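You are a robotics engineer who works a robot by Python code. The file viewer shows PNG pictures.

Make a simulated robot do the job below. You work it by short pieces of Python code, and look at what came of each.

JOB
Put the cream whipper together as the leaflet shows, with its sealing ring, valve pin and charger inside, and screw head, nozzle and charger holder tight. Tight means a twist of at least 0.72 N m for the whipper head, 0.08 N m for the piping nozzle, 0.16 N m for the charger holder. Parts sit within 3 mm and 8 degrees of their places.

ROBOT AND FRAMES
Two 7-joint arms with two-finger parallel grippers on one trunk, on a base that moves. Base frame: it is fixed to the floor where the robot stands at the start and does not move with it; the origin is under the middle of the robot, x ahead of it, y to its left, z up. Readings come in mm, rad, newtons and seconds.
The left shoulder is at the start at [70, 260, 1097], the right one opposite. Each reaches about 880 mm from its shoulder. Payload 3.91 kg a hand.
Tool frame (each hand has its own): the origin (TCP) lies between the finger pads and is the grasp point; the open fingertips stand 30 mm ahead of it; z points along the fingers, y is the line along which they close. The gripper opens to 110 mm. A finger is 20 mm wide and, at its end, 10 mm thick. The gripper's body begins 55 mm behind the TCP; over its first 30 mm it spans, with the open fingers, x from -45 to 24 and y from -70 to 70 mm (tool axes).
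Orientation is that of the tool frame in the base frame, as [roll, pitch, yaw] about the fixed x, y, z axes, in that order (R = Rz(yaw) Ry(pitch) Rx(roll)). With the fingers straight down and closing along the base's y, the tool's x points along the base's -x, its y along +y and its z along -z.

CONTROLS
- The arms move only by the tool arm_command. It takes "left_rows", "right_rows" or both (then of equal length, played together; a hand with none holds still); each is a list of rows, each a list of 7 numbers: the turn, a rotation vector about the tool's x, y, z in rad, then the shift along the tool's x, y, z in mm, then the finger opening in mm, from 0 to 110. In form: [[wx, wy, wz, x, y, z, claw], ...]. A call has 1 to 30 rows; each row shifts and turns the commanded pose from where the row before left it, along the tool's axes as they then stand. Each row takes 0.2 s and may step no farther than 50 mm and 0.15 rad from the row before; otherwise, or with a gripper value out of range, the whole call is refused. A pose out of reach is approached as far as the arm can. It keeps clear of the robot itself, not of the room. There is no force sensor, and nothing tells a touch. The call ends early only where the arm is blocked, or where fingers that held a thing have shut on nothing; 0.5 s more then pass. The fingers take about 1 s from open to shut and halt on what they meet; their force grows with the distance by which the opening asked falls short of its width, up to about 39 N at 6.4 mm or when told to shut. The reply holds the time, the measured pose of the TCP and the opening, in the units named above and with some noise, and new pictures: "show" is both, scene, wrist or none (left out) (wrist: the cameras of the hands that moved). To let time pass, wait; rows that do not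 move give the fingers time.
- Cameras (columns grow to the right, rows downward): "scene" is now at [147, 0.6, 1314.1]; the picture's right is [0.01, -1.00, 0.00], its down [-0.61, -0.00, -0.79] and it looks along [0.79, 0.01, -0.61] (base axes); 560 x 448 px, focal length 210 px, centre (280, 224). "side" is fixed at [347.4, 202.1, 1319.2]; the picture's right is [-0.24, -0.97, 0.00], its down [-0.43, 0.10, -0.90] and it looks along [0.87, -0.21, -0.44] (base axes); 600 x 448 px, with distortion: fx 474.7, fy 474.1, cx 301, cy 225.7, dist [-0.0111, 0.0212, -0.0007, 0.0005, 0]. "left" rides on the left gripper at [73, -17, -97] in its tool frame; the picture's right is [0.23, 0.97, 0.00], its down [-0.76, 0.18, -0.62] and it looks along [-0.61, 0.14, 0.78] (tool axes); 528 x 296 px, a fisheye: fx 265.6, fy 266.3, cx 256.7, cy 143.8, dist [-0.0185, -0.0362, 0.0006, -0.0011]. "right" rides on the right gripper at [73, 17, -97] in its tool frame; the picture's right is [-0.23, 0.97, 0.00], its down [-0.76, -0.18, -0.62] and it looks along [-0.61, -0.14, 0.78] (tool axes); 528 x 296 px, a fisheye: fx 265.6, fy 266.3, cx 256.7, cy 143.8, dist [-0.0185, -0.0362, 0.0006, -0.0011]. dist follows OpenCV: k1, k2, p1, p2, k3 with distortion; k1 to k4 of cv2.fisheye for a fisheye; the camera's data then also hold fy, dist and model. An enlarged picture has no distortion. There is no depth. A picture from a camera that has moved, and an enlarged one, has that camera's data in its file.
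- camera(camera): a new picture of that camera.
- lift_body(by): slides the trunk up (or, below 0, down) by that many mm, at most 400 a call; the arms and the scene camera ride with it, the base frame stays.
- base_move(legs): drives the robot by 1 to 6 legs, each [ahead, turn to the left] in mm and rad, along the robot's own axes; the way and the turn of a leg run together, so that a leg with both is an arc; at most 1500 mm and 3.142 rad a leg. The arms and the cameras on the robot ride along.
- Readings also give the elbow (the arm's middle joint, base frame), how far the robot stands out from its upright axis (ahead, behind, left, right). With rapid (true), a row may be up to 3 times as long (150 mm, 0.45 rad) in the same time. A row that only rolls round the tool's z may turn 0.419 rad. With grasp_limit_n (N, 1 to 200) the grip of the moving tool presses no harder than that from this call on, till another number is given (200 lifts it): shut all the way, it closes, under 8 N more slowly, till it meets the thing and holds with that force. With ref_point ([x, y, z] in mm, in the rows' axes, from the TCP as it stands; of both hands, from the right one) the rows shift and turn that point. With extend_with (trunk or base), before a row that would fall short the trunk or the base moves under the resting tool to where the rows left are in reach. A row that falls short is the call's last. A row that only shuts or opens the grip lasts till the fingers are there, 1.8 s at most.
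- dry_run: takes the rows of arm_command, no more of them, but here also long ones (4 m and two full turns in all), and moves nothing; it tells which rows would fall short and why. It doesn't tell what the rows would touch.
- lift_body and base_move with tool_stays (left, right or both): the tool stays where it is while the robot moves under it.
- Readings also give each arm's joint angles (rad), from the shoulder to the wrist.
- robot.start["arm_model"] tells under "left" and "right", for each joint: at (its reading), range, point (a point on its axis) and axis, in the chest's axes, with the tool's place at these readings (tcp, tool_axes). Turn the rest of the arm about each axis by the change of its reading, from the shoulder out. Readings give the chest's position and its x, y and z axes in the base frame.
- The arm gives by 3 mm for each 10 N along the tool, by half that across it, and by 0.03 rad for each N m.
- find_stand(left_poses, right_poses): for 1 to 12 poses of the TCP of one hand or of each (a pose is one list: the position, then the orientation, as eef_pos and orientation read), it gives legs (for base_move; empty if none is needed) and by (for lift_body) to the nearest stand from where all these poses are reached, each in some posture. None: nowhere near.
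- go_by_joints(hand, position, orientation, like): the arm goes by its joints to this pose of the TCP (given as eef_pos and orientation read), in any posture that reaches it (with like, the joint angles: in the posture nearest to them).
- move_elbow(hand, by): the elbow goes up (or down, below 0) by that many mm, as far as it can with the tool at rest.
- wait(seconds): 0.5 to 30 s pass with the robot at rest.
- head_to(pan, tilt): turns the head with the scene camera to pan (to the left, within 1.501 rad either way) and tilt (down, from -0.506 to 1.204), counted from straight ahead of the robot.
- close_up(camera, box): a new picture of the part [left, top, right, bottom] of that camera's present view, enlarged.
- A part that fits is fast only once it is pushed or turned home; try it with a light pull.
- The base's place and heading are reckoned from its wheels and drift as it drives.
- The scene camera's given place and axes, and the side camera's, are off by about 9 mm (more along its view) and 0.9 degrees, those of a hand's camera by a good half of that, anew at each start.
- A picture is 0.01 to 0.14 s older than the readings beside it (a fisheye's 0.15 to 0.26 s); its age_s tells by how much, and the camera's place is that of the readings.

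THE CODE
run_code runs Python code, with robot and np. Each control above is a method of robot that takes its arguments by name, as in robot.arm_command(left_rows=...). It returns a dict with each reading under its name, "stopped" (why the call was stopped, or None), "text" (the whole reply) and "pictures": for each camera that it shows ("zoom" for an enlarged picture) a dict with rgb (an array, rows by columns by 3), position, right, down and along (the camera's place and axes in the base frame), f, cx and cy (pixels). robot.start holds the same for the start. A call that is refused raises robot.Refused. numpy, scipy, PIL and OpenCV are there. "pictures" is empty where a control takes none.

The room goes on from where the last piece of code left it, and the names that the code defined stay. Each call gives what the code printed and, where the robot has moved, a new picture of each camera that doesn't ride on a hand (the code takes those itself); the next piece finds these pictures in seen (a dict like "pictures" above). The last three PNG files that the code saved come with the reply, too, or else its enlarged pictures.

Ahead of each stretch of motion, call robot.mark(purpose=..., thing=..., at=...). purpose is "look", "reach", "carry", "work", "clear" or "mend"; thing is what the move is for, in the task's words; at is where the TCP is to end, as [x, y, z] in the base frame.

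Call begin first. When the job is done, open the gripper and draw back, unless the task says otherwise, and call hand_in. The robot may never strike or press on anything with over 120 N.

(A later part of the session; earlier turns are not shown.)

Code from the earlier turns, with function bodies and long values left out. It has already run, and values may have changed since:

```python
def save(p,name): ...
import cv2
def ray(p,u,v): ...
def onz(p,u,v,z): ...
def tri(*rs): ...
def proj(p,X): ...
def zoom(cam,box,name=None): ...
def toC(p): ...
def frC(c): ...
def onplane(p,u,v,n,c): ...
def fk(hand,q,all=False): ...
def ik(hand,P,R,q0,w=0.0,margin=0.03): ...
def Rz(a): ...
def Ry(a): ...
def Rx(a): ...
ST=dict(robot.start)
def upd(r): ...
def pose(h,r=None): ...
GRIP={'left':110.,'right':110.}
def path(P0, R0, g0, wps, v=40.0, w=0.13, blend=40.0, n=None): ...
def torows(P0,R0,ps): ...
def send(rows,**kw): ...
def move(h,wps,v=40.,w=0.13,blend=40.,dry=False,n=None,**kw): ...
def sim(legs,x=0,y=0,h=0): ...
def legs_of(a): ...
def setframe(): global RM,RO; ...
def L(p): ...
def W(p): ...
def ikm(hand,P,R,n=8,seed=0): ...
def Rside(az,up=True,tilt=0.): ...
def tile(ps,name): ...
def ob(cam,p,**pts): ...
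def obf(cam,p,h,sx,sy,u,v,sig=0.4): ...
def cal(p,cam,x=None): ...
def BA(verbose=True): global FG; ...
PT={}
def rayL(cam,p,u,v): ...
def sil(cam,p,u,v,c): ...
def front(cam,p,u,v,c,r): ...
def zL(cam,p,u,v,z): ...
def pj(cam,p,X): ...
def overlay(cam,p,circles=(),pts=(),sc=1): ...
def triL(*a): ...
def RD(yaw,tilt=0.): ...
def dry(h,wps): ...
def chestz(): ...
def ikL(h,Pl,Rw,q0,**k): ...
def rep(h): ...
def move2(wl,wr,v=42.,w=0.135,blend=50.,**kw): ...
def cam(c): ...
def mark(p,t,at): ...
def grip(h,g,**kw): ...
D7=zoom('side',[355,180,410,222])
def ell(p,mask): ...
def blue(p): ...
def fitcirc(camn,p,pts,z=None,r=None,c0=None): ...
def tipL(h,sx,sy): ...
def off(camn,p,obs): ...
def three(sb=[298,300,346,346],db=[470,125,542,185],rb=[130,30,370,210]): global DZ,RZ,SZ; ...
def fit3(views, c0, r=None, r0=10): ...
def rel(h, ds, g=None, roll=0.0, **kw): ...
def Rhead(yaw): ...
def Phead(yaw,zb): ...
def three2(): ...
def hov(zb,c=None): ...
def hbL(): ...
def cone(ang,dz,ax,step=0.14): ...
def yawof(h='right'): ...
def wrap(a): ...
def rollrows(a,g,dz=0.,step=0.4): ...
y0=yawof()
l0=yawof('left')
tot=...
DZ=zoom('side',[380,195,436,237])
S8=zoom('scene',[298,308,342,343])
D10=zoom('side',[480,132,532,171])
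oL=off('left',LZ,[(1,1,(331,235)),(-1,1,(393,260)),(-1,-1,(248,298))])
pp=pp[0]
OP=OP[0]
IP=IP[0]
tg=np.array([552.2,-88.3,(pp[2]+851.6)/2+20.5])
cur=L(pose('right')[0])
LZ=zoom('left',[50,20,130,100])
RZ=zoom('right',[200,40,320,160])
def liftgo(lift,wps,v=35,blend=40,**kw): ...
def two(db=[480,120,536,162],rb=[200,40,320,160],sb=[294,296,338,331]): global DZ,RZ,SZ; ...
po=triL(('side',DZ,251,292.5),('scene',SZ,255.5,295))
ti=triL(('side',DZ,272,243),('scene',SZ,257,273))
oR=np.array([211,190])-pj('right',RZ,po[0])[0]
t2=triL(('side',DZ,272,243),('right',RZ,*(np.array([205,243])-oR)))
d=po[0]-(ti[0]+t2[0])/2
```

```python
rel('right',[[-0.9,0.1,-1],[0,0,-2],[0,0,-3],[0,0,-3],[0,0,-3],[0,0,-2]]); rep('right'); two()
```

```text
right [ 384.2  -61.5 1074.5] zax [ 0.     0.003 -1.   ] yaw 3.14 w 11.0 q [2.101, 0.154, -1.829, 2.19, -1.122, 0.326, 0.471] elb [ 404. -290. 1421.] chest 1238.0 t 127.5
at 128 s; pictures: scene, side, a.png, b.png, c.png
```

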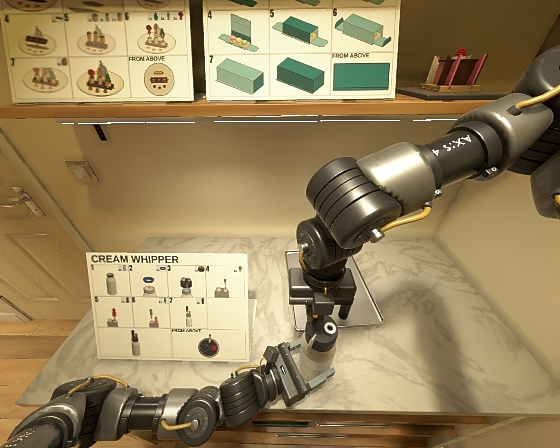

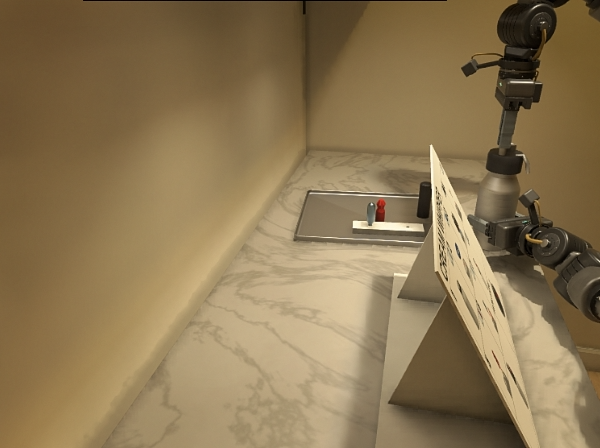

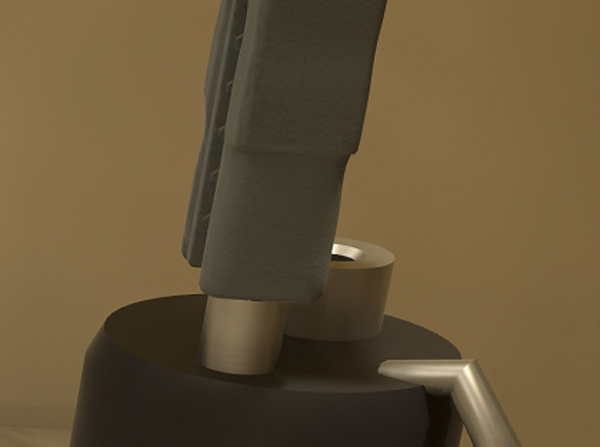

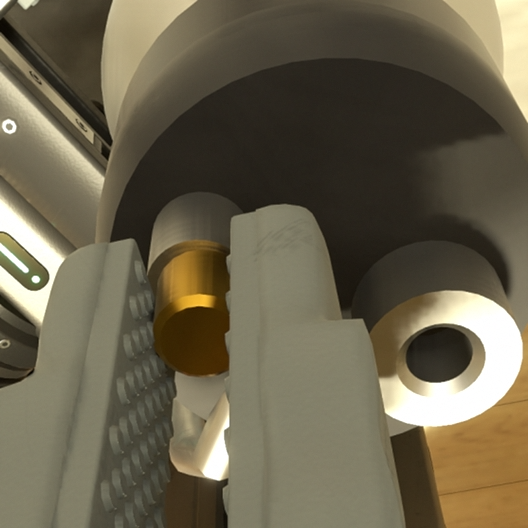

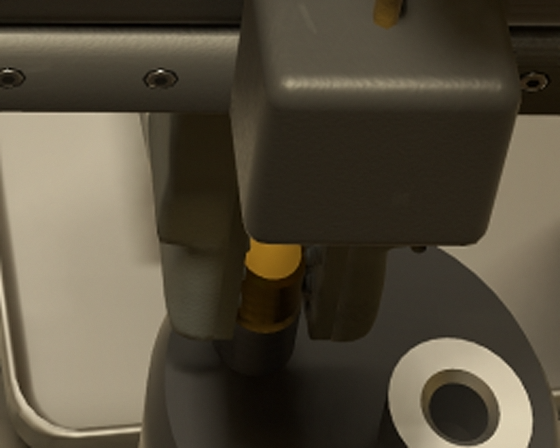

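```python
mark('work','valve pin',[384.2,-61.5,1073])
rel('right',[[0,0,-2],[0,0,-2]]); rep('right'); RA=zoom('right',[200,40,320,160])
mark('clear','valve pin',[384.2,-61.5,1100])
send({'right':[[0,0,0,0,0,-1.5,32],[0,0,0,0,0,-1,32],[0,0,0,0,0,0,32],[0,0,0,0,0,-6,32],[0,0,0,0,0,-14,36],[0,0,0,0,0,-8,40]]}); rep('right'); two(); tile([RA,RZ],'b.png')
nz=L(PT['noz'])
print('noz',nz,[sil('side',D7,*q,nz) for q in((263,208),(311,208),(234,250),(334,250),(246,300),(316,300),(229,325),(328,328))])
```

```text
right [ 384.1  -61.9 1073. ] zax [ 0.003  0.003 -1.   ] yaw 3.14 w 11.0 q [2.098, 0.15, -1.831, 2.19, -1.124, 0.321, 0.475] elb [ 401. -287. 1422.] chest 1238.2 t 128.1
right [ 383.5  -62.1 1100. ] zax [ 0.005  0.001 -1.   ] yaw 3.141 w 39.6 q [2.15, 0.169, -1.791, 2.183, -1.138, 0.394, 0.468] elb [ 391. -293. 1440.] chest 1238.0 t 129.8
noz [ 616.825 -135.943  879.108] [array([  5. , 878.4]), array([ -5.5, 879.1]), array([ 10.7, 867.8]), array([-11.2, 869.4]), array([  7.3, 855.9]), array([ -8.2, 857. ]), array([ 10.6, 849.5]), array([-11.3, 850.4])]
at 130 s; pictures: scene, side, a.png, c.png, b.png
```

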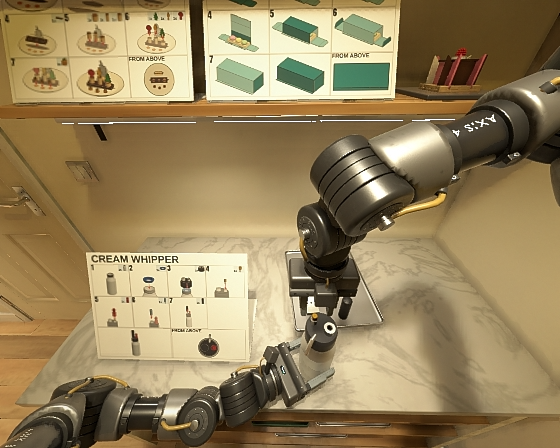

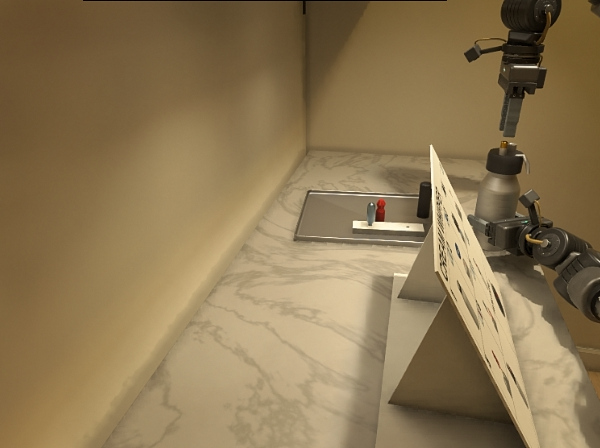

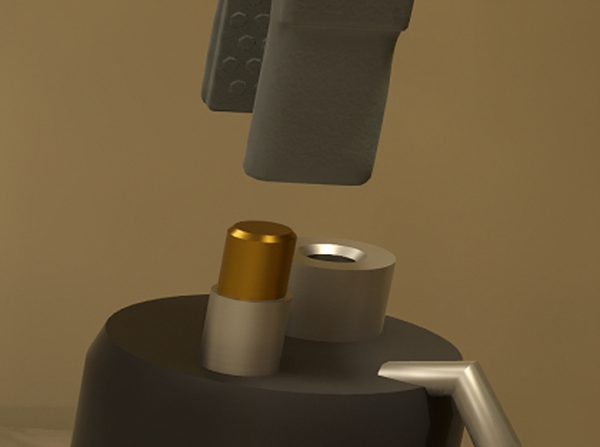

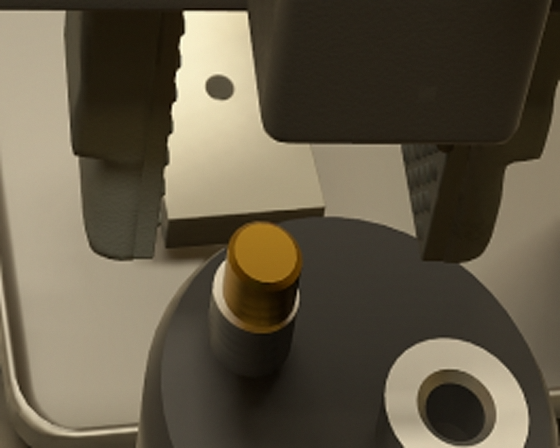

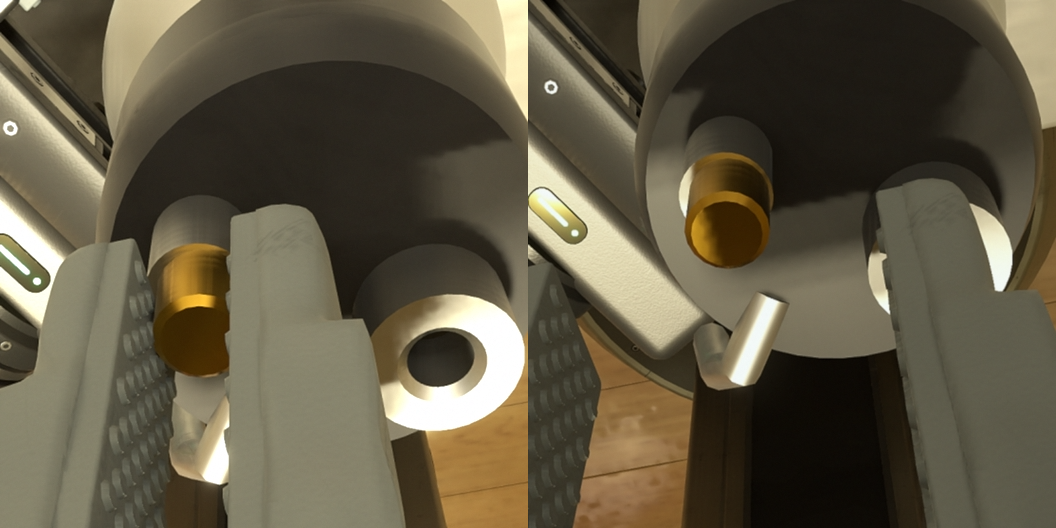

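```python
mark('reach','piping nozzle',[618,-136,870])
wr=[(W([410,-70,1108]),RD(-2.95),40),(W([618,-136,1000]),RD(-np.pi/2),40),(W([618,-136,902]),None,40)]
print(dry('right',wr)); move('right',wr,v=35); rep('right')
LZ=zoom('left',[55,0,135,70]); RZ=zoom('right',[200,40,320,190]); SZ=zoom('scene',[302,262,346,297]); tile([LZ,SZ],'a.png'); save(overlay('right',RZ,[(nz,5.2),([nz[0],nz[1],822.5],10.9)]),'b.png')
```

```text
every row is in reach
right [ 618.6 -134.3  903.1] zax [-0.002 -0.    -1.   ] yaw -1.568 w 39.6 q [1.689, 0.112, -2.182, 1.187, -1.047, 0.326, -2.019] elb [ 450. -276. 1268.] chest 1238.7 t 133.6
at 134 s; pictures: scene, side, a.png, b.png
```

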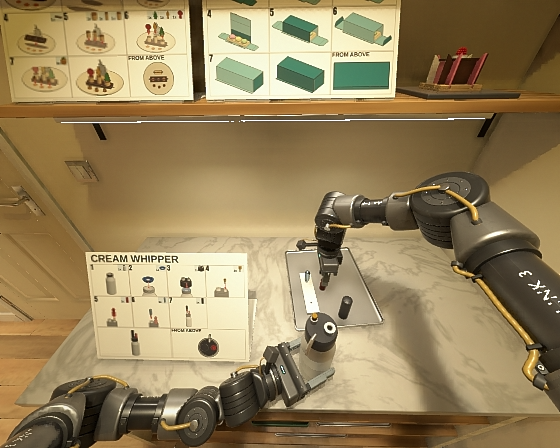

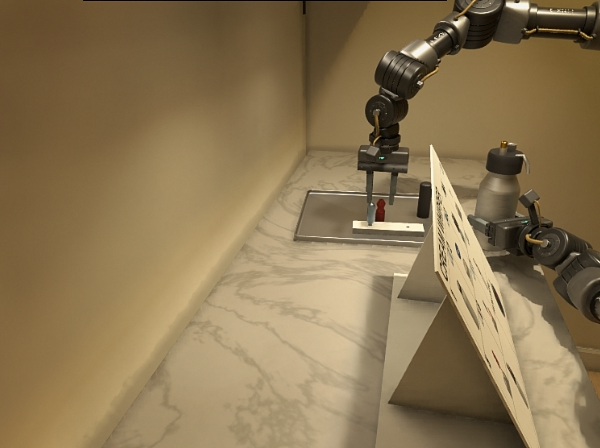

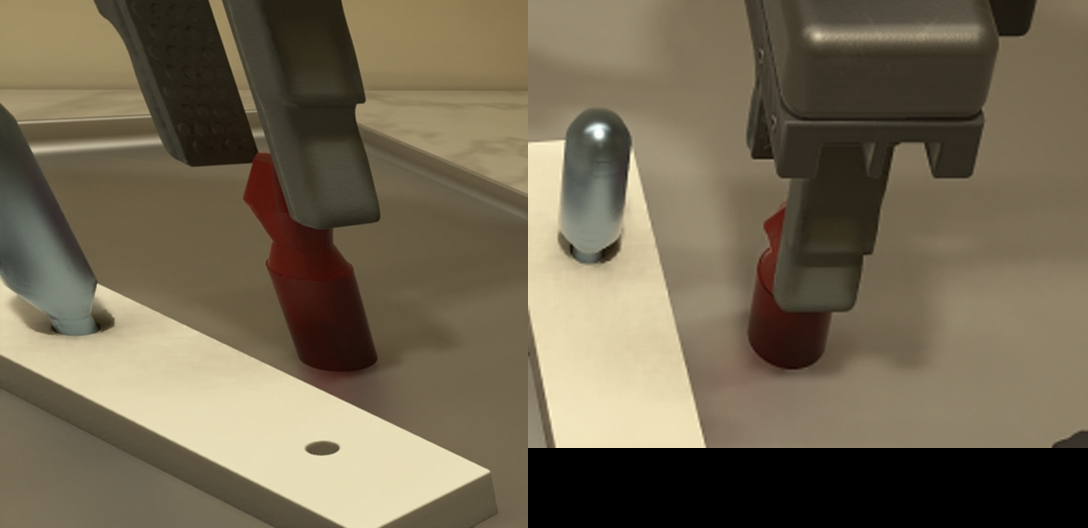

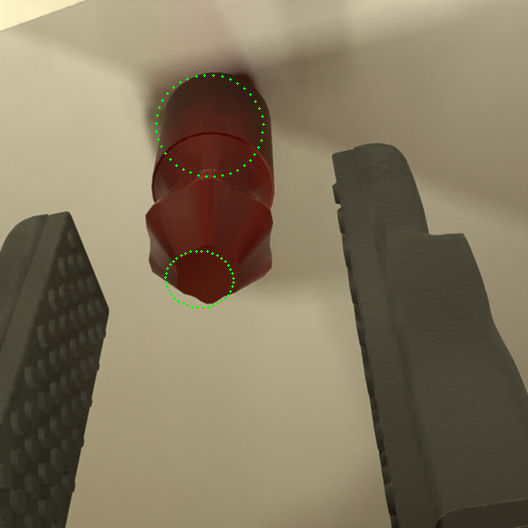

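```python
n2=zL('right',RZ,207,275,879); print(n2)
oL=off('left',LZ,[(1,1,(187,166)),(-1,1,(256,162)),(1,-1,(289,223))]); print(oL, 'left cam', zL('left',LZ,*(np.array([338,358])-oL),822.5), sil('left',LZ,*(np.array([310,266])-oL),n2))
tg=np.array([n2[0],n2[1]-1.0,869.8]); d=tg-L(pose('right')[0]); print(d)
rel('right',[d*[.6,.6,.15],d*[.4,.4,.3],d*[0,0,.35],d*[0,0,.2]],g=34); grip('right',0,grasp_limit_n=25); rep('right')
LZ=zoom('left',[55,0,135,70]); RZ=zoom('right',[200,40,320,190]); SZ=zoom('scene',[302,262,346,297]); tile([LZ,SZ],'a.png'); save(RZ,'b.png')
```

```text
[ 618.19  -135.438  879.   ]
[2.715 7.301] left cam [ 620.086 -138.841  822.5  ] [ -2.1 852.5]
[ -0.362  -2.123 -33.3  ]
right [ 617.9 -137.1  869.1] zax [-0.004 -0.    -1.   ] yaw -1.568 w 21.0 q [1.628, 0.101, -2.203, 1.141, -1.011, 0.302, -2.037] elb [ 455. -273. 1242.] chest 1238.6 t 136.2
at 136 s; pictures: scene, side, a.png, b.png
```

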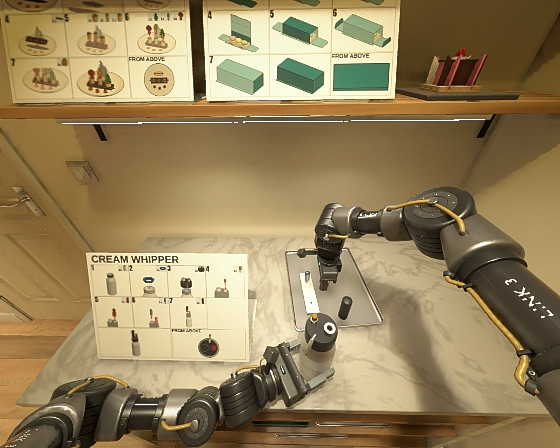

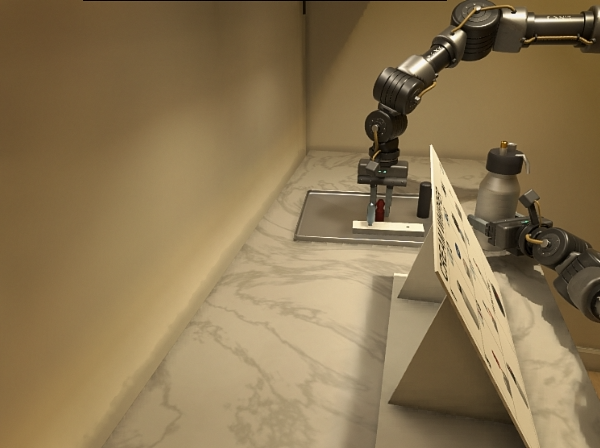

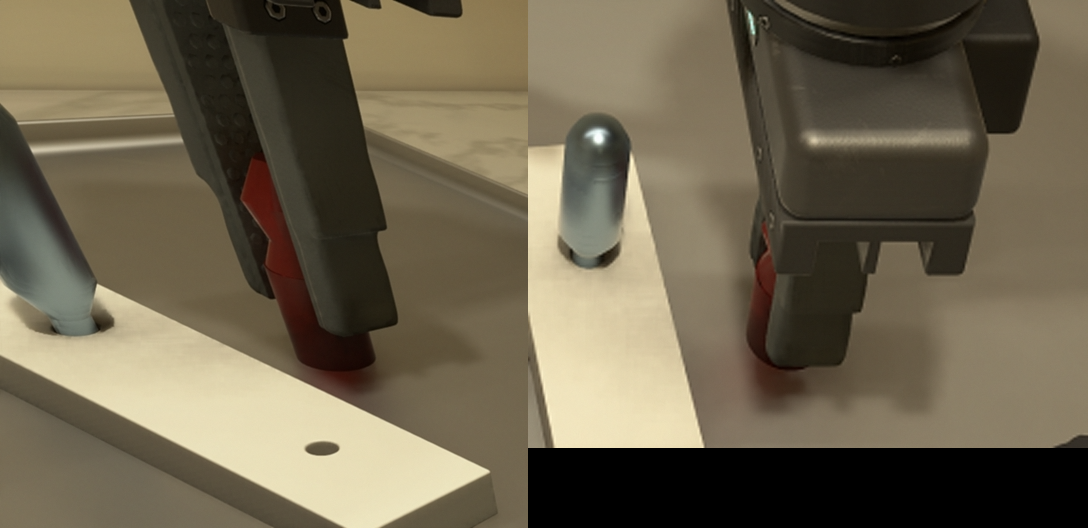

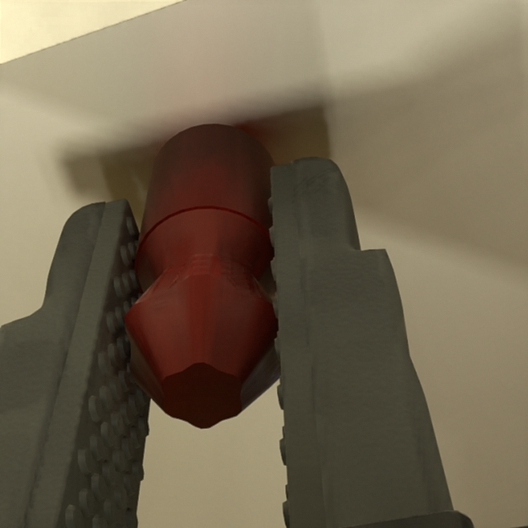

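```python
mark('carry','piping nozzle',[384.5,-61,1082])
wps=[(W([612,-134,1000]),RD(-1.15),None),(W([425,-75,1145]),RD(-0.1),None),(W([384.7,-61,1135]),RD(0.15),None),(W([384.7,-61,1108]),None,None)]
print(dry('right',wps))
liftgo([6],wps,v=34); rep('right'); two(db=[478,108,542,156],rb=[200,30,320,190],sb=[290,296,342,338])
```

```text
every row is in reach
right [ 383.2  -61.6 1108.5] zax [ 0.005  0.001 -1.   ] yaw 0.151 w 21.0 q [2.281, 0.141, -1.934, 2.18, -0.96, 0.433, -2.817] elb [ 367. -286. 1477.] chest 1239.2 t 140.1
at 140 s; pictures: scene, side, a.png, b.png, c.png
```

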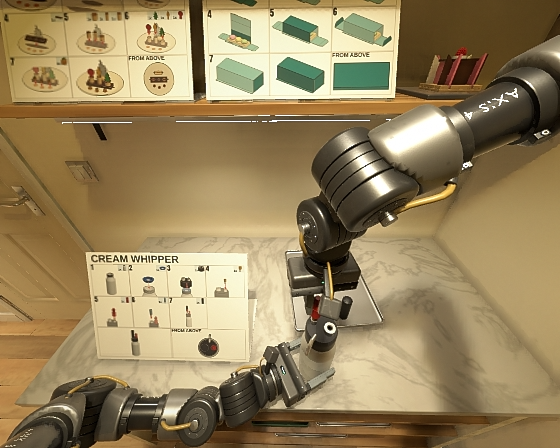

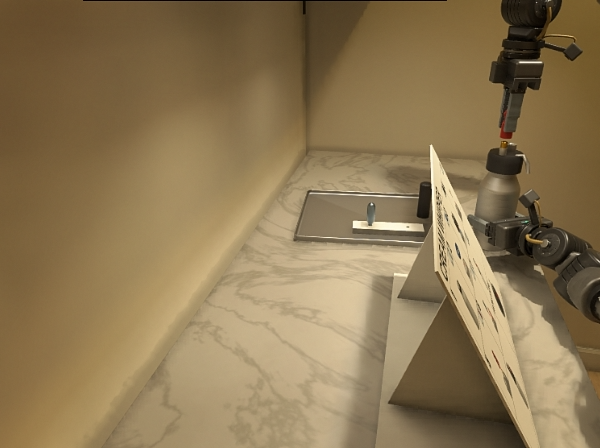

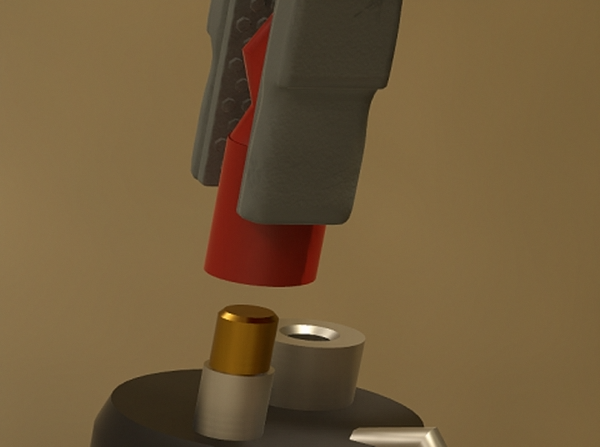

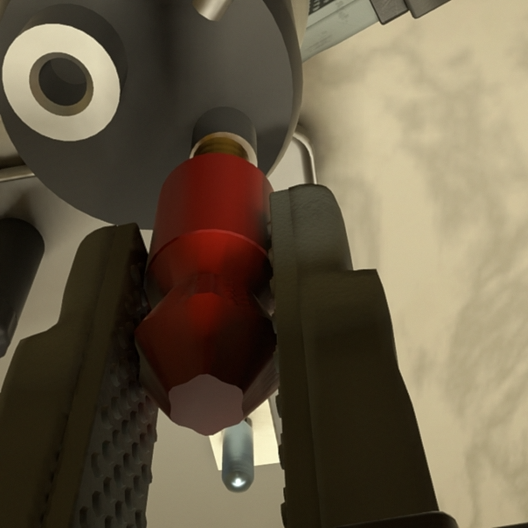

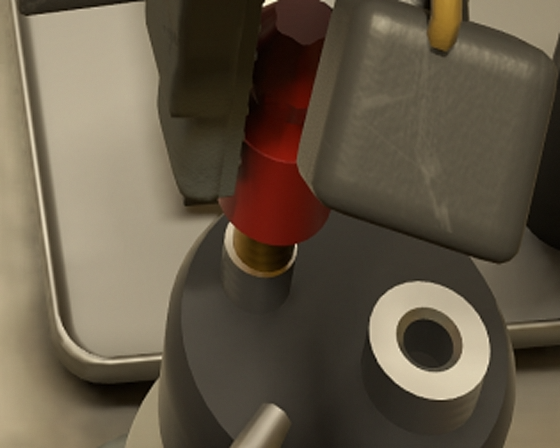

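```python
nb=fit3([('side',DZ,[(204.5,268),(315.5,278),(230,282),(260,286.5),(295,286)]),('scene',SZ,[(219,197),(240,234),(275,246),(310,237),(329,210)])],[383,-61,1062],r=10.9)
po=fit3([('side',DZ,[(202,364),(274.5,371),(237,376)]),('scene',SZ,[(224,240),(297,243),(260,278),(236,268),(287,268)])],[383,-61,1042],r=7.0)
print(nb,po); d=po[0][:3]-nb[0][:3]; print(d)
c=po[0]
print('handcam lateral',(sil('right',RZ,161,195,c)+sil('right',RZ,271,195,c))/2,(sil('right',RZ,191,150,c)+sil('right',RZ,257.5,150,c))/2)
rel('right',[[d[0]*.6,d[1]*.6,-3],[d[0]*.3,d[1]*.4,-3]]); rep('right'); two(db=[478,108,542,156],rb=[200,30,320,190],sb=[290,296,342,338])
```

```text
(array([ 382.604,  -61.924, 1061.73 ,   10.   ]), 0.59) (array([ 383.443,  -61.207, 1041.252,   10.   ]), 0.59)
[  0.839   0.717 -20.478]
handcam lateral [  -0.6 1058.2] [   0.6 1035.9]
right [ 384.6  -61.1 1102.7] zax [ 0.005  0.001 -1.   ] yaw 0.151 w 21.0 q [2.267, 0.138, -1.941, 2.183, -0.96, 0.417, -2.815] elb [ 370. -283. 1472.] chest 1239.2 t 140.9
at 141 s; pictures: scene, side, a.png, b.png, c.png
```

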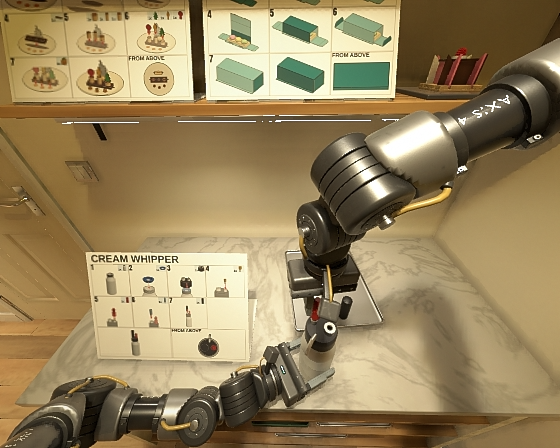

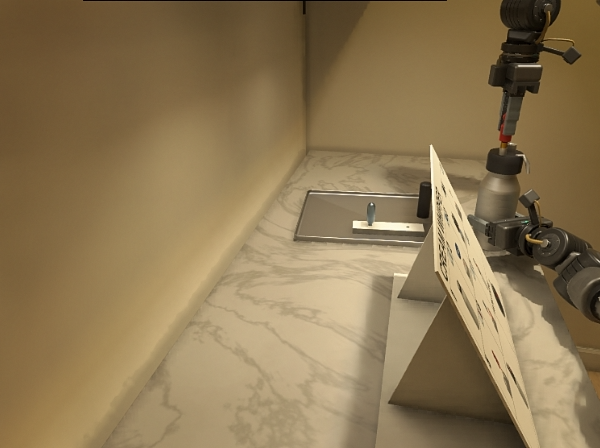

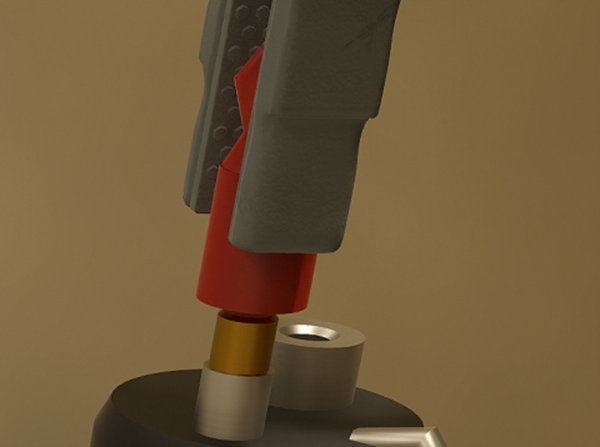

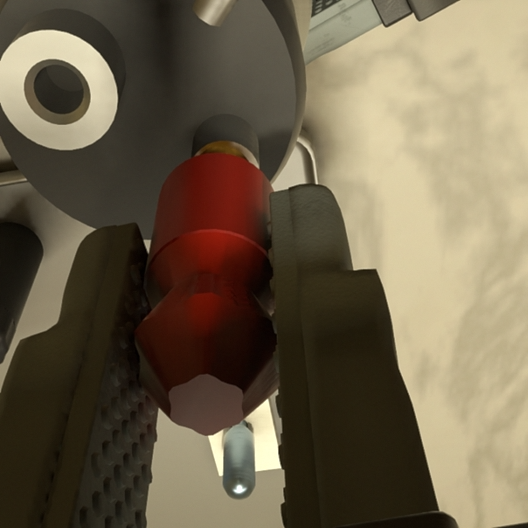

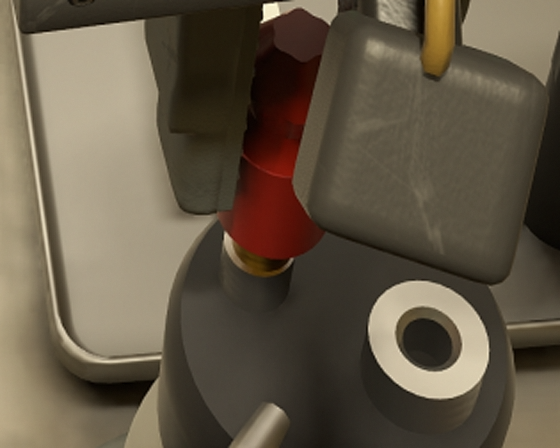

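```python
def twoN(): two(db=[478,118,542,166],rb=[200,30,320,190],sb=[290,296,342,338])
z0=L(pose('right')[0])[2]
rel('right',[[0,0.7,-1.5],[0,0,-3],[0,0,-4],[0,0,-4],[0,0,-3],[0,0,-2.5],[0,0,-2]]); rep('right'); zc=z0-20; print('push',L(pose('right')[0])[2]-zc); twoN()
```

```text
right [ 385.6  -60.5 1081.7] zax [ 0.005  0.001 -1.   ] yaw 0.15 w 21.0 q [2.224, 0.122, -1.96, 2.189, -0.956, 0.361, -2.808] elb [ 380. -277. 1458.] chest 1239.2 t 142.7
push -1.0
at 143 s; pictures: scene, side, a.png, b.png, c.png
```

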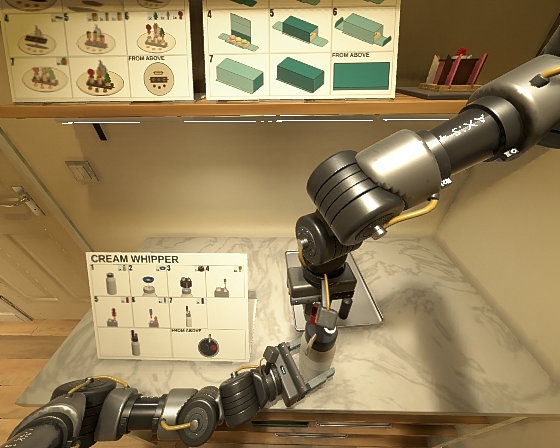

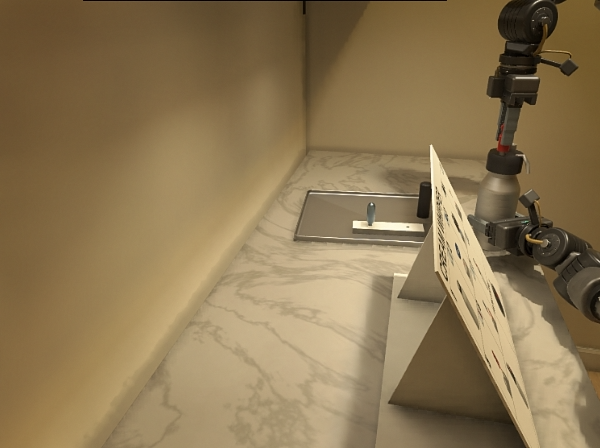

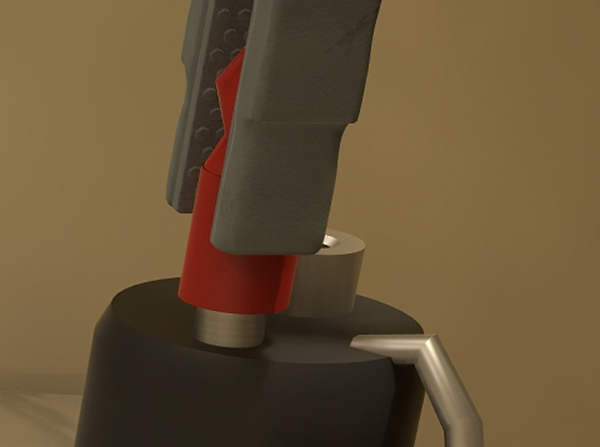

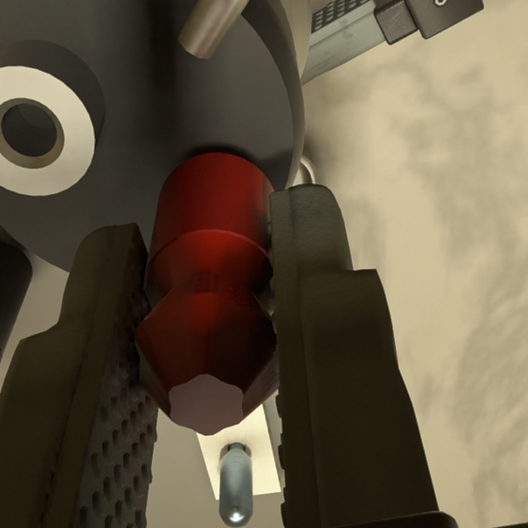

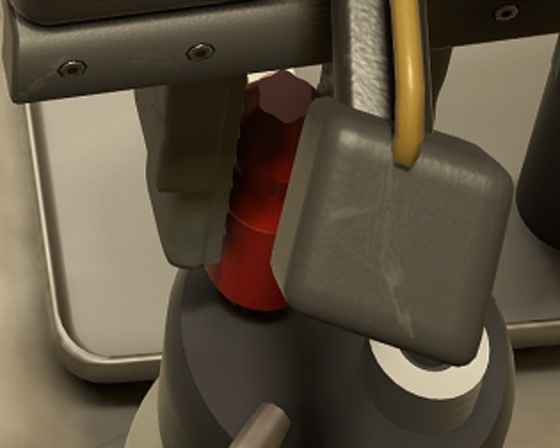

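```python
z0=L(pose('right')[0])[2]
rel('right',[[-0.4,0,-2],[0,0,-2]]); rep('right'); zc=z0-4; print('push',L(pose('right')[0])[2]-zc); twoN()
```

```text
right [ 384.9  -60.3 1078.8] zax [ 0.003 -0.001 -1.   ] yaw 0.151 w 21.0 q [2.217, 0.115, -1.963, 2.187, -0.958, 0.354, -2.808] elb [ 382. -274. 1457.] chest 1239.2 t 143.4
push 1.099999999999909
at 143 s; pictures: scene, side, a.png, b.png, c.png
```

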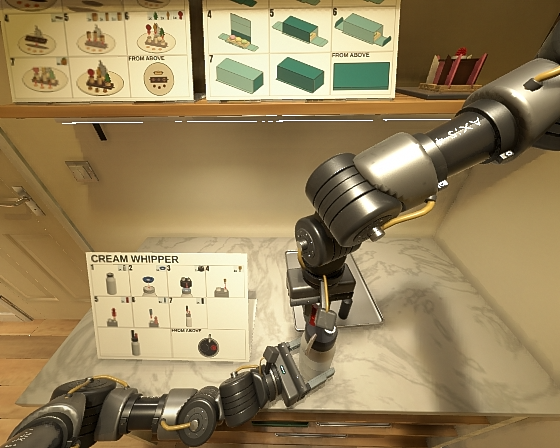

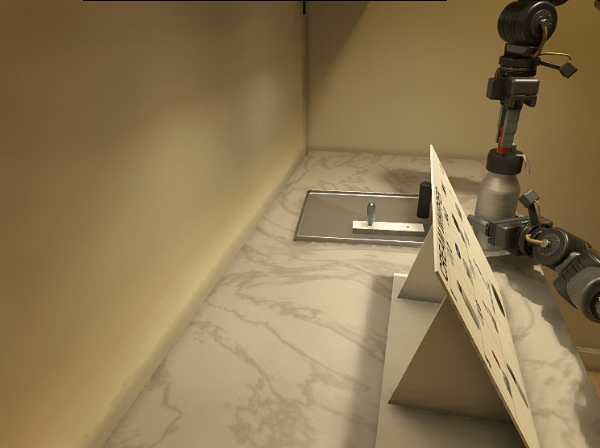

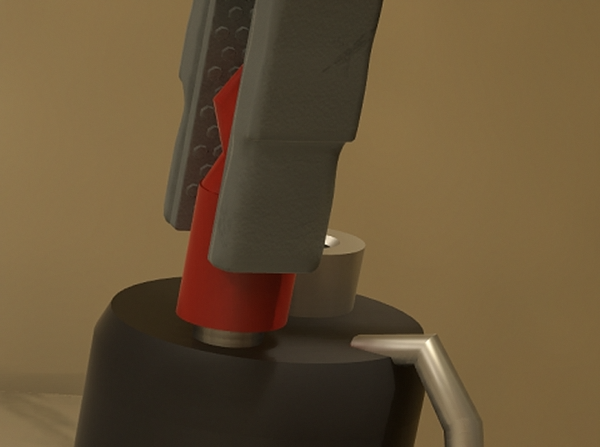

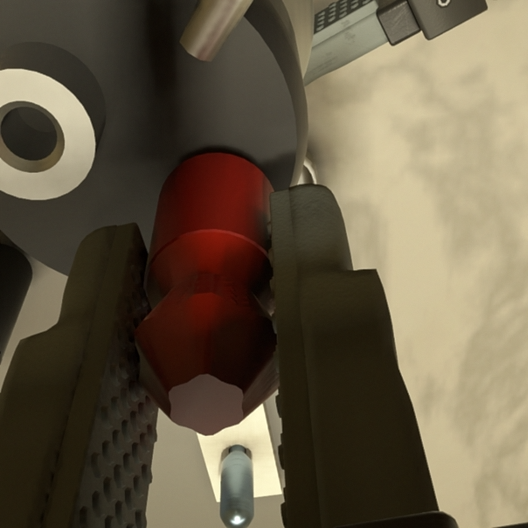

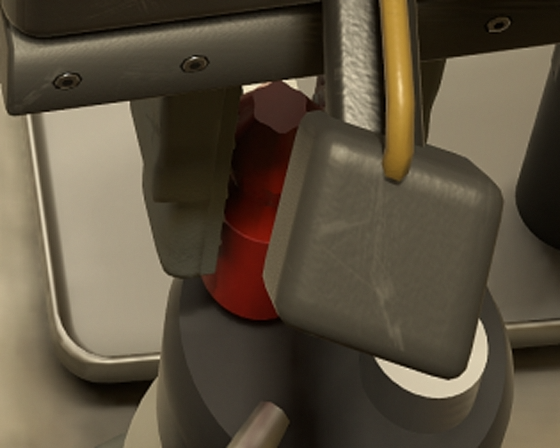

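```python
def red(p):
    a=p['rgb'].astype(float); return (a[...,0]>2.0*a[...,1])&(a[...,0]>35)
def nozbot():
    p=zoom('side',[485,135,527,166]); m_=red(p); ys,xs=np.nonzero(m_); v=ys.max(); u=xs[ys>=v-1].mean()
    col=[np.nonzero(m_[:,int(u)+k])[0].max() for k in range(-8,9)]
    return front('side',p,u,np.mean(col),po[0],10.9)
print(nozbot())
rel('right',[[0,0,-1.5],[0,0,-1]]); rep('right'); zc-=2.5; print('push',L(pose('right')[0])[2]-zc,nozbot()); twoN()
```

```text
1032.4
right [ 384.9  -60.4 1078.8] zax [ 0.003 -0.001 -1.   ] yaw 0.15 w 21.0 q [2.215, 0.117, -1.963, 2.187, -0.958, 0.353, -2.808] elb [ 383. -276. 1456.] chest 1239.3 t 143.8
push 3.599999999999909 1032.3
at 144 s; pictures: scene, side, a.png, b.png, c.png
```

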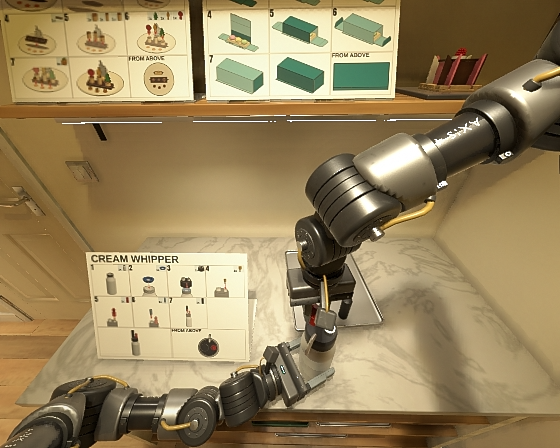

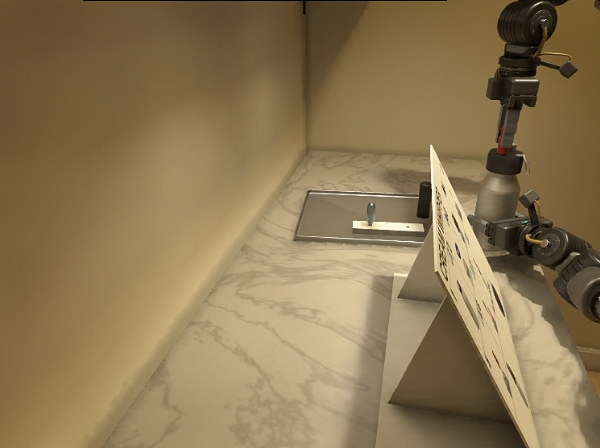

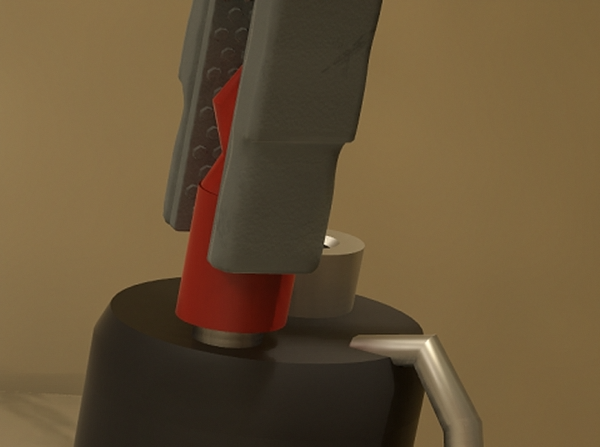

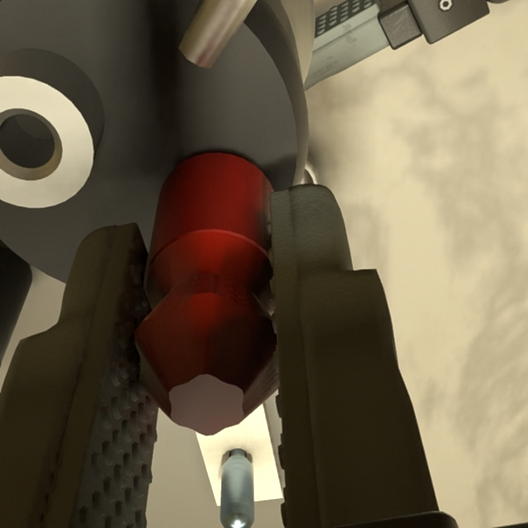

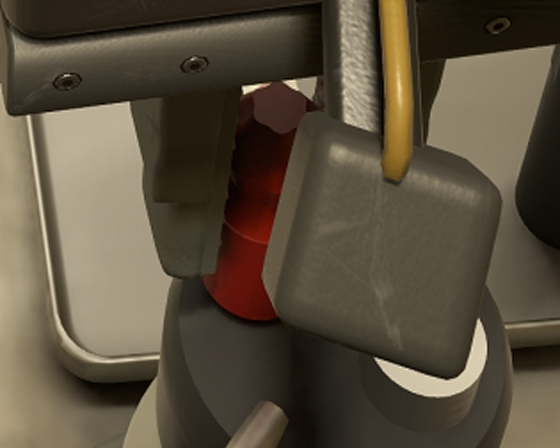

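```python
mark('work','piping nozzle',[384.9,-60.4,1076])
RB=[200,60,320,190]
def stroke(steps,pitch,botf,lim,step=0.3,**kw):
    global tot,y0,l0
    y0=yawof(); l0=yawof('left'); tot=0
    for a in steps:
        r=send({'right':rollrows(a,0,dz=a*pitch/6.283,step=step)},**kw); tot+=a
        lag=wrap(yawof()-y0+tot); dl=wrap(yawof('left')-l0); print(round(tot,2),'lag',round(lag,3),'left',round(dl,3),L(pose('right')[0]),ST['right_gripper_width'],botf())
        if r['stopped'] or lag>lim: break
RZ0=zoom('right',RB)
stroke([1.9]*3,0.8,nozbot,0.009,grasp_limit_n=16); rep('right'); twoN(); tile([RZ0,zoom('right',RB)],'b.png')
```

```text
1.9 lag -0.003 left -0.002 [ 384.206  -59.536 1077.2  ] 21.0 1031.4
3.8 lag -0.0 left -0.002 [ 383.178  -59.483 1077.7  ] 21.0 1031.4
5.7 lag -0.001 left -0.001 [ 384.155  -60.341 1077.5  ] 21.0 1030.8
right [ 384.2  -60.3 1077.5] zax [ 0.002 -0.003 -1.   ] yaw 0.732 w 21.0 q [2.086, 0.15, -1.801, 2.18, -1.159, 0.335, 2.876] elb [ 404. -286. 1419.] chest 1238.0 t 149.5
at 149 s; pictures: scene, side, a.png, c.png, b.png
```

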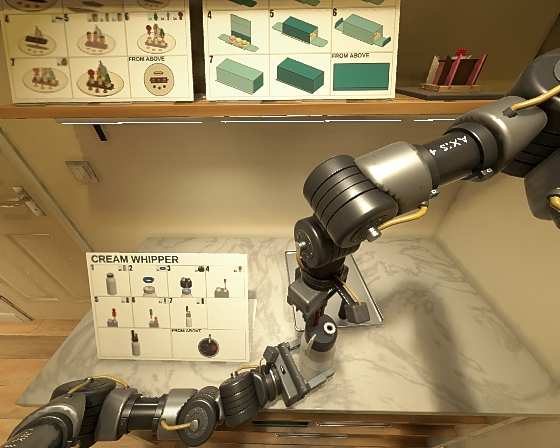

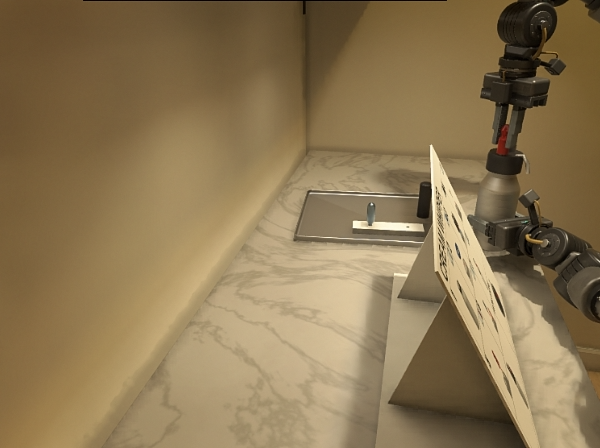

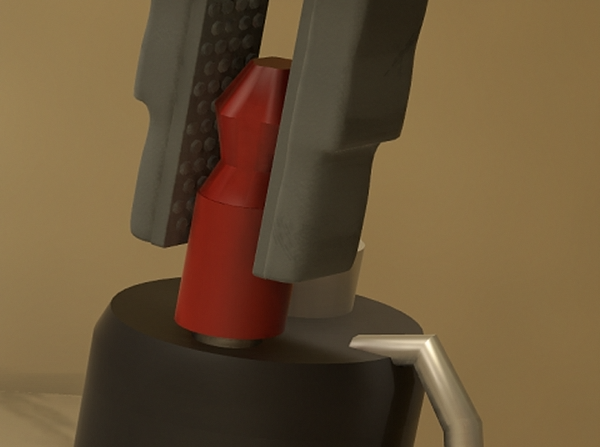

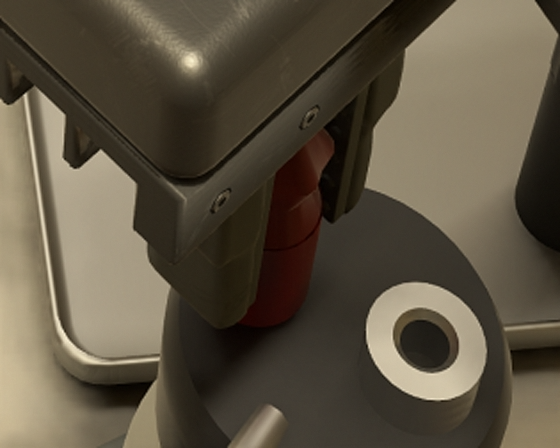

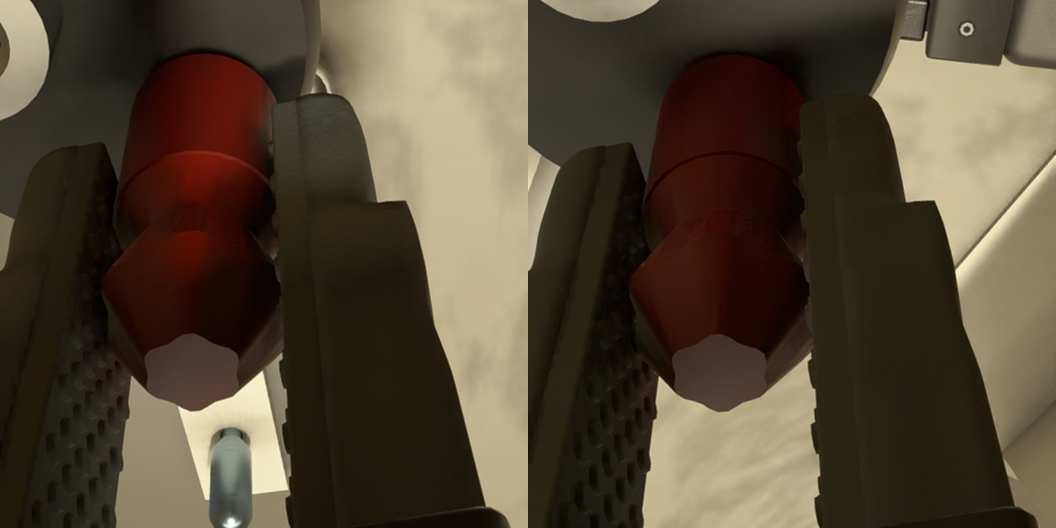

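```python
def rewind(a,g,up=0.,**kw):
    send({'right':[[0,0,0,0,0,-up,g],[0,0,0,0,0,0,g],[0,0,0,0,0,0,g]]+rollrows(-a,g)+[[0,0,0,0,0,0,g],[0,0,0,0,0,0,0]]},**kw)
rewind(5.7,33,up=2.5); rep('right'); print(nozbot())
RZ0=zoom('right',RB)
stroke([1.9]*3,1.8,nozbot,0.007); rep('right'); twoN(); tile([RZ0,zoom('right',RB)],'b.png')
```

```text
right [ 383.8  -60.  1077.7] zax [ 0.001 -0.001 -1.   ] yaw 0.153 w 21.1 q [2.217, 0.113, -1.967, 2.192, -0.951, 0.347, -2.806] elb [ 382. -274. 1459.] chest 1239.4 t 154.9
1031.0
1.9 lag -0.001 left -0.002 [ 383.753  -60.203 1077.2  ] 21.1 1030.2
3.8 lag -0.006 left -0.004 [ 383.847  -59.712 1076.5  ] 21.1 1030.1
5.7 lag -0.008 left -0.003 [ 383.935  -59.892 1076.   ] 21.1 1029.5
right [ 383.9  -59.9 1076. ] zax [-0.001 -0.002 -1.   ] yaw 0.728 w 21.1 q [2.084, 0.154, -1.794, 2.182, -1.162, 0.335, 2.882] elb [ 405. -289. 1417.] chest 1238.0 t 160.7
at 161 s; pictures: scene, side, a.png, c.png, b.png
```

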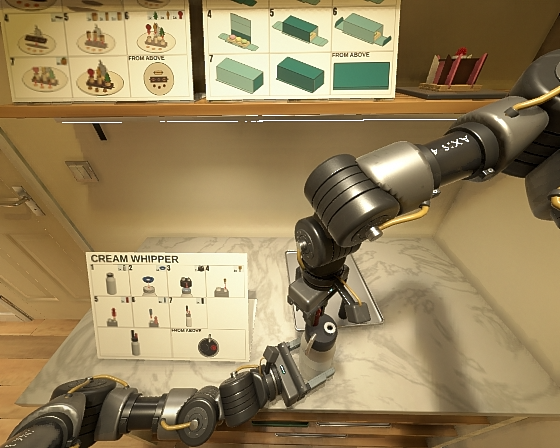

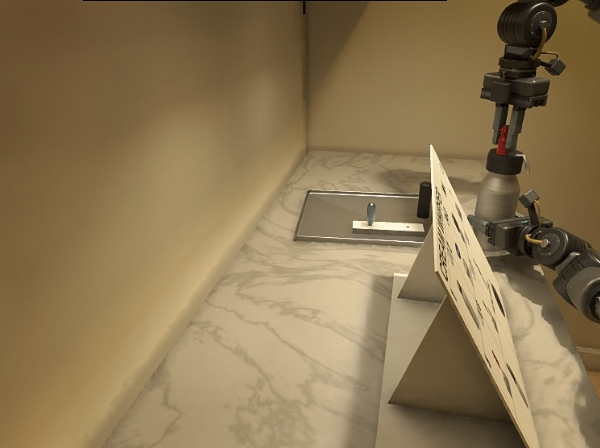

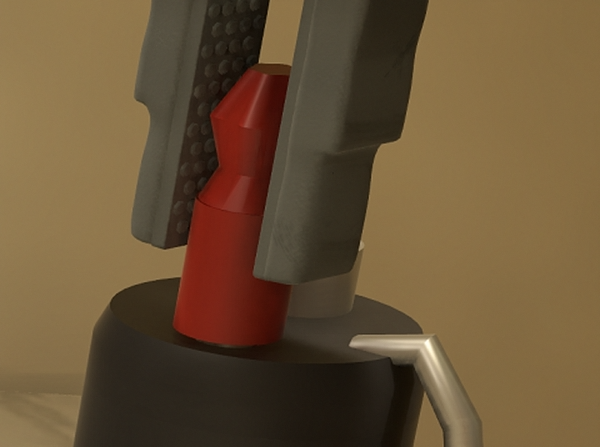

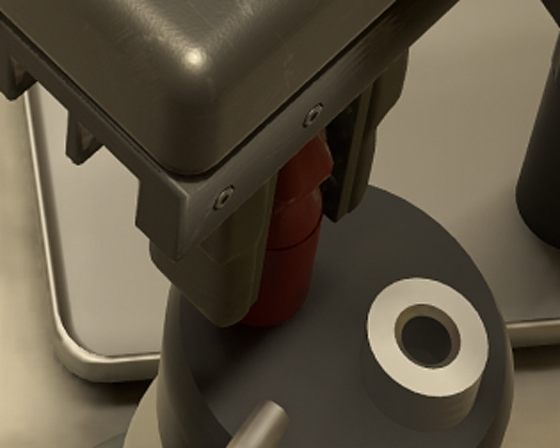

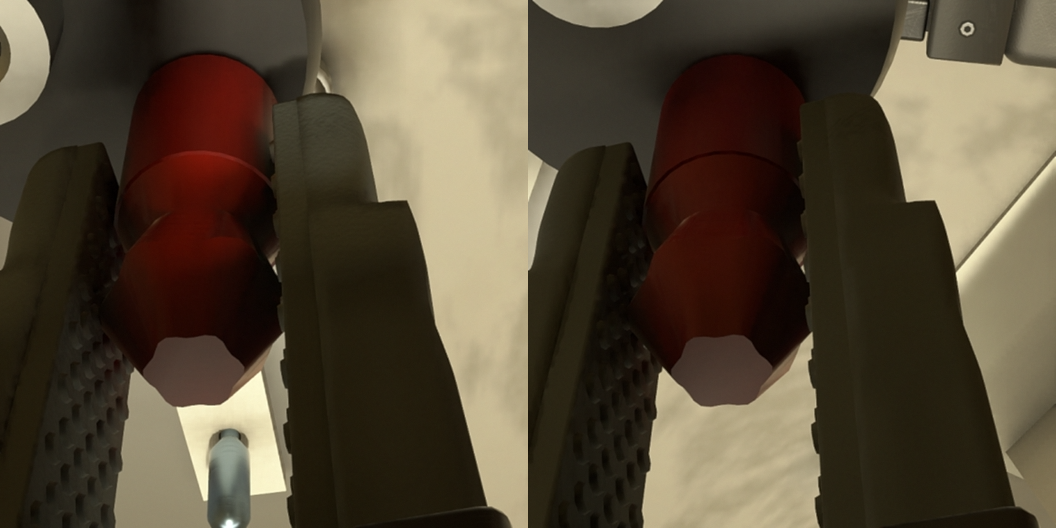

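```python
def hexang(p=None):
    p=p or zoom('right',RB); a=cv2.GaussianBlur(p['rgb'].astype(np.float32),(0,0),1.0)
    ref=np.median(a[360:385,175:210].reshape(-1,3),0); m_=(np.abs(a[...,1]-ref[1])<0.45*ref[1])&(np.abs(a[...,0]-ref[0])<0.35*ref[0])
    m_[:318]=0;m_[425:]=0;m_[:,:132]=0;m_[:,252:]=0
    n,lab=cv2.connectedComponents(cv2.morphologyEx(m_.astype(np.uint8),cv2.MORPH_OPEN,np.ones((5,5),np.uint8))); c=ell(p,lab==lab[372,192])
    P,R=pose('right'); q=cal(p,'right'); X=[]
    for u,v in c:
        o,d=ray(q,u,v); o=R.T@(o-P); d=R.T@d; X.append((o+d*(-10-o[2])/d[2])[:2])
    X=np.array(X); X-=X.mean(0); t=np.arctan2(X[:,1],X[:,0]); r=np.hypot(*X.T)
    A=np.stack([np.ones_like(t)]+[f(k*t) for k in(1,2,6) for f in(np.cos,np.sin)],1); s=np.linalg.lstsq(A,r,rcond=None)[0]
    return round(float(np.degrees(np.arctan2(s[6],s[5]))/6),1),round(float(np.hypot(s[5],s[6])),2),round(float(s[0]),2)
print(hexang())
rewind(5.7,33,up=0.8); rep('right'); RZ0=zoom('right',RB); h0=hexang(RZ0); print(h0)
y0=yawof(); l0=yawof('left'); tot=0
for a in [1.2]+[0.75]*6:
    r=send({'right':rollrows(a,0,dz=a*1.6/6.283,step=0.25)}); tot+=a; h=hexang()
    print(round(tot,2),'lag',round(wrap(yawof()-y0+tot),3),'left',round(wrap(yawof('left')-l0),3),L(pose('right')[0]),ST['right_gripper_width'],nozbot(),h)
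    if r['stopped'] or abs((h[0]-h0[0]+30)%60-30)>4: break
twoN(); tile([RZ0,zoom('right',RB)],'b.png')
```

```text
(-20.6, 0.33, 4.83)
right [ 384.2  -61.  1076.2] zax [ 0.003  0.002 -1.   ] yaw 0.154 w 21.0 q [2.208, 0.117, -1.963, 2.192, -0.958, 0.342, -2.81] elb [ 384. -277. 1454.] chest 1238.4 t 166.6
(5.3, 0.34, 4.82)
1.2 lag -0.001 left -0.001 [ 384.241  -60.744 1076.   ] 21.0 1028.4 (-13.1, 0.14, 5.41)
at 168 s; pictures: scene, side, a.png, c.png, b.png
```

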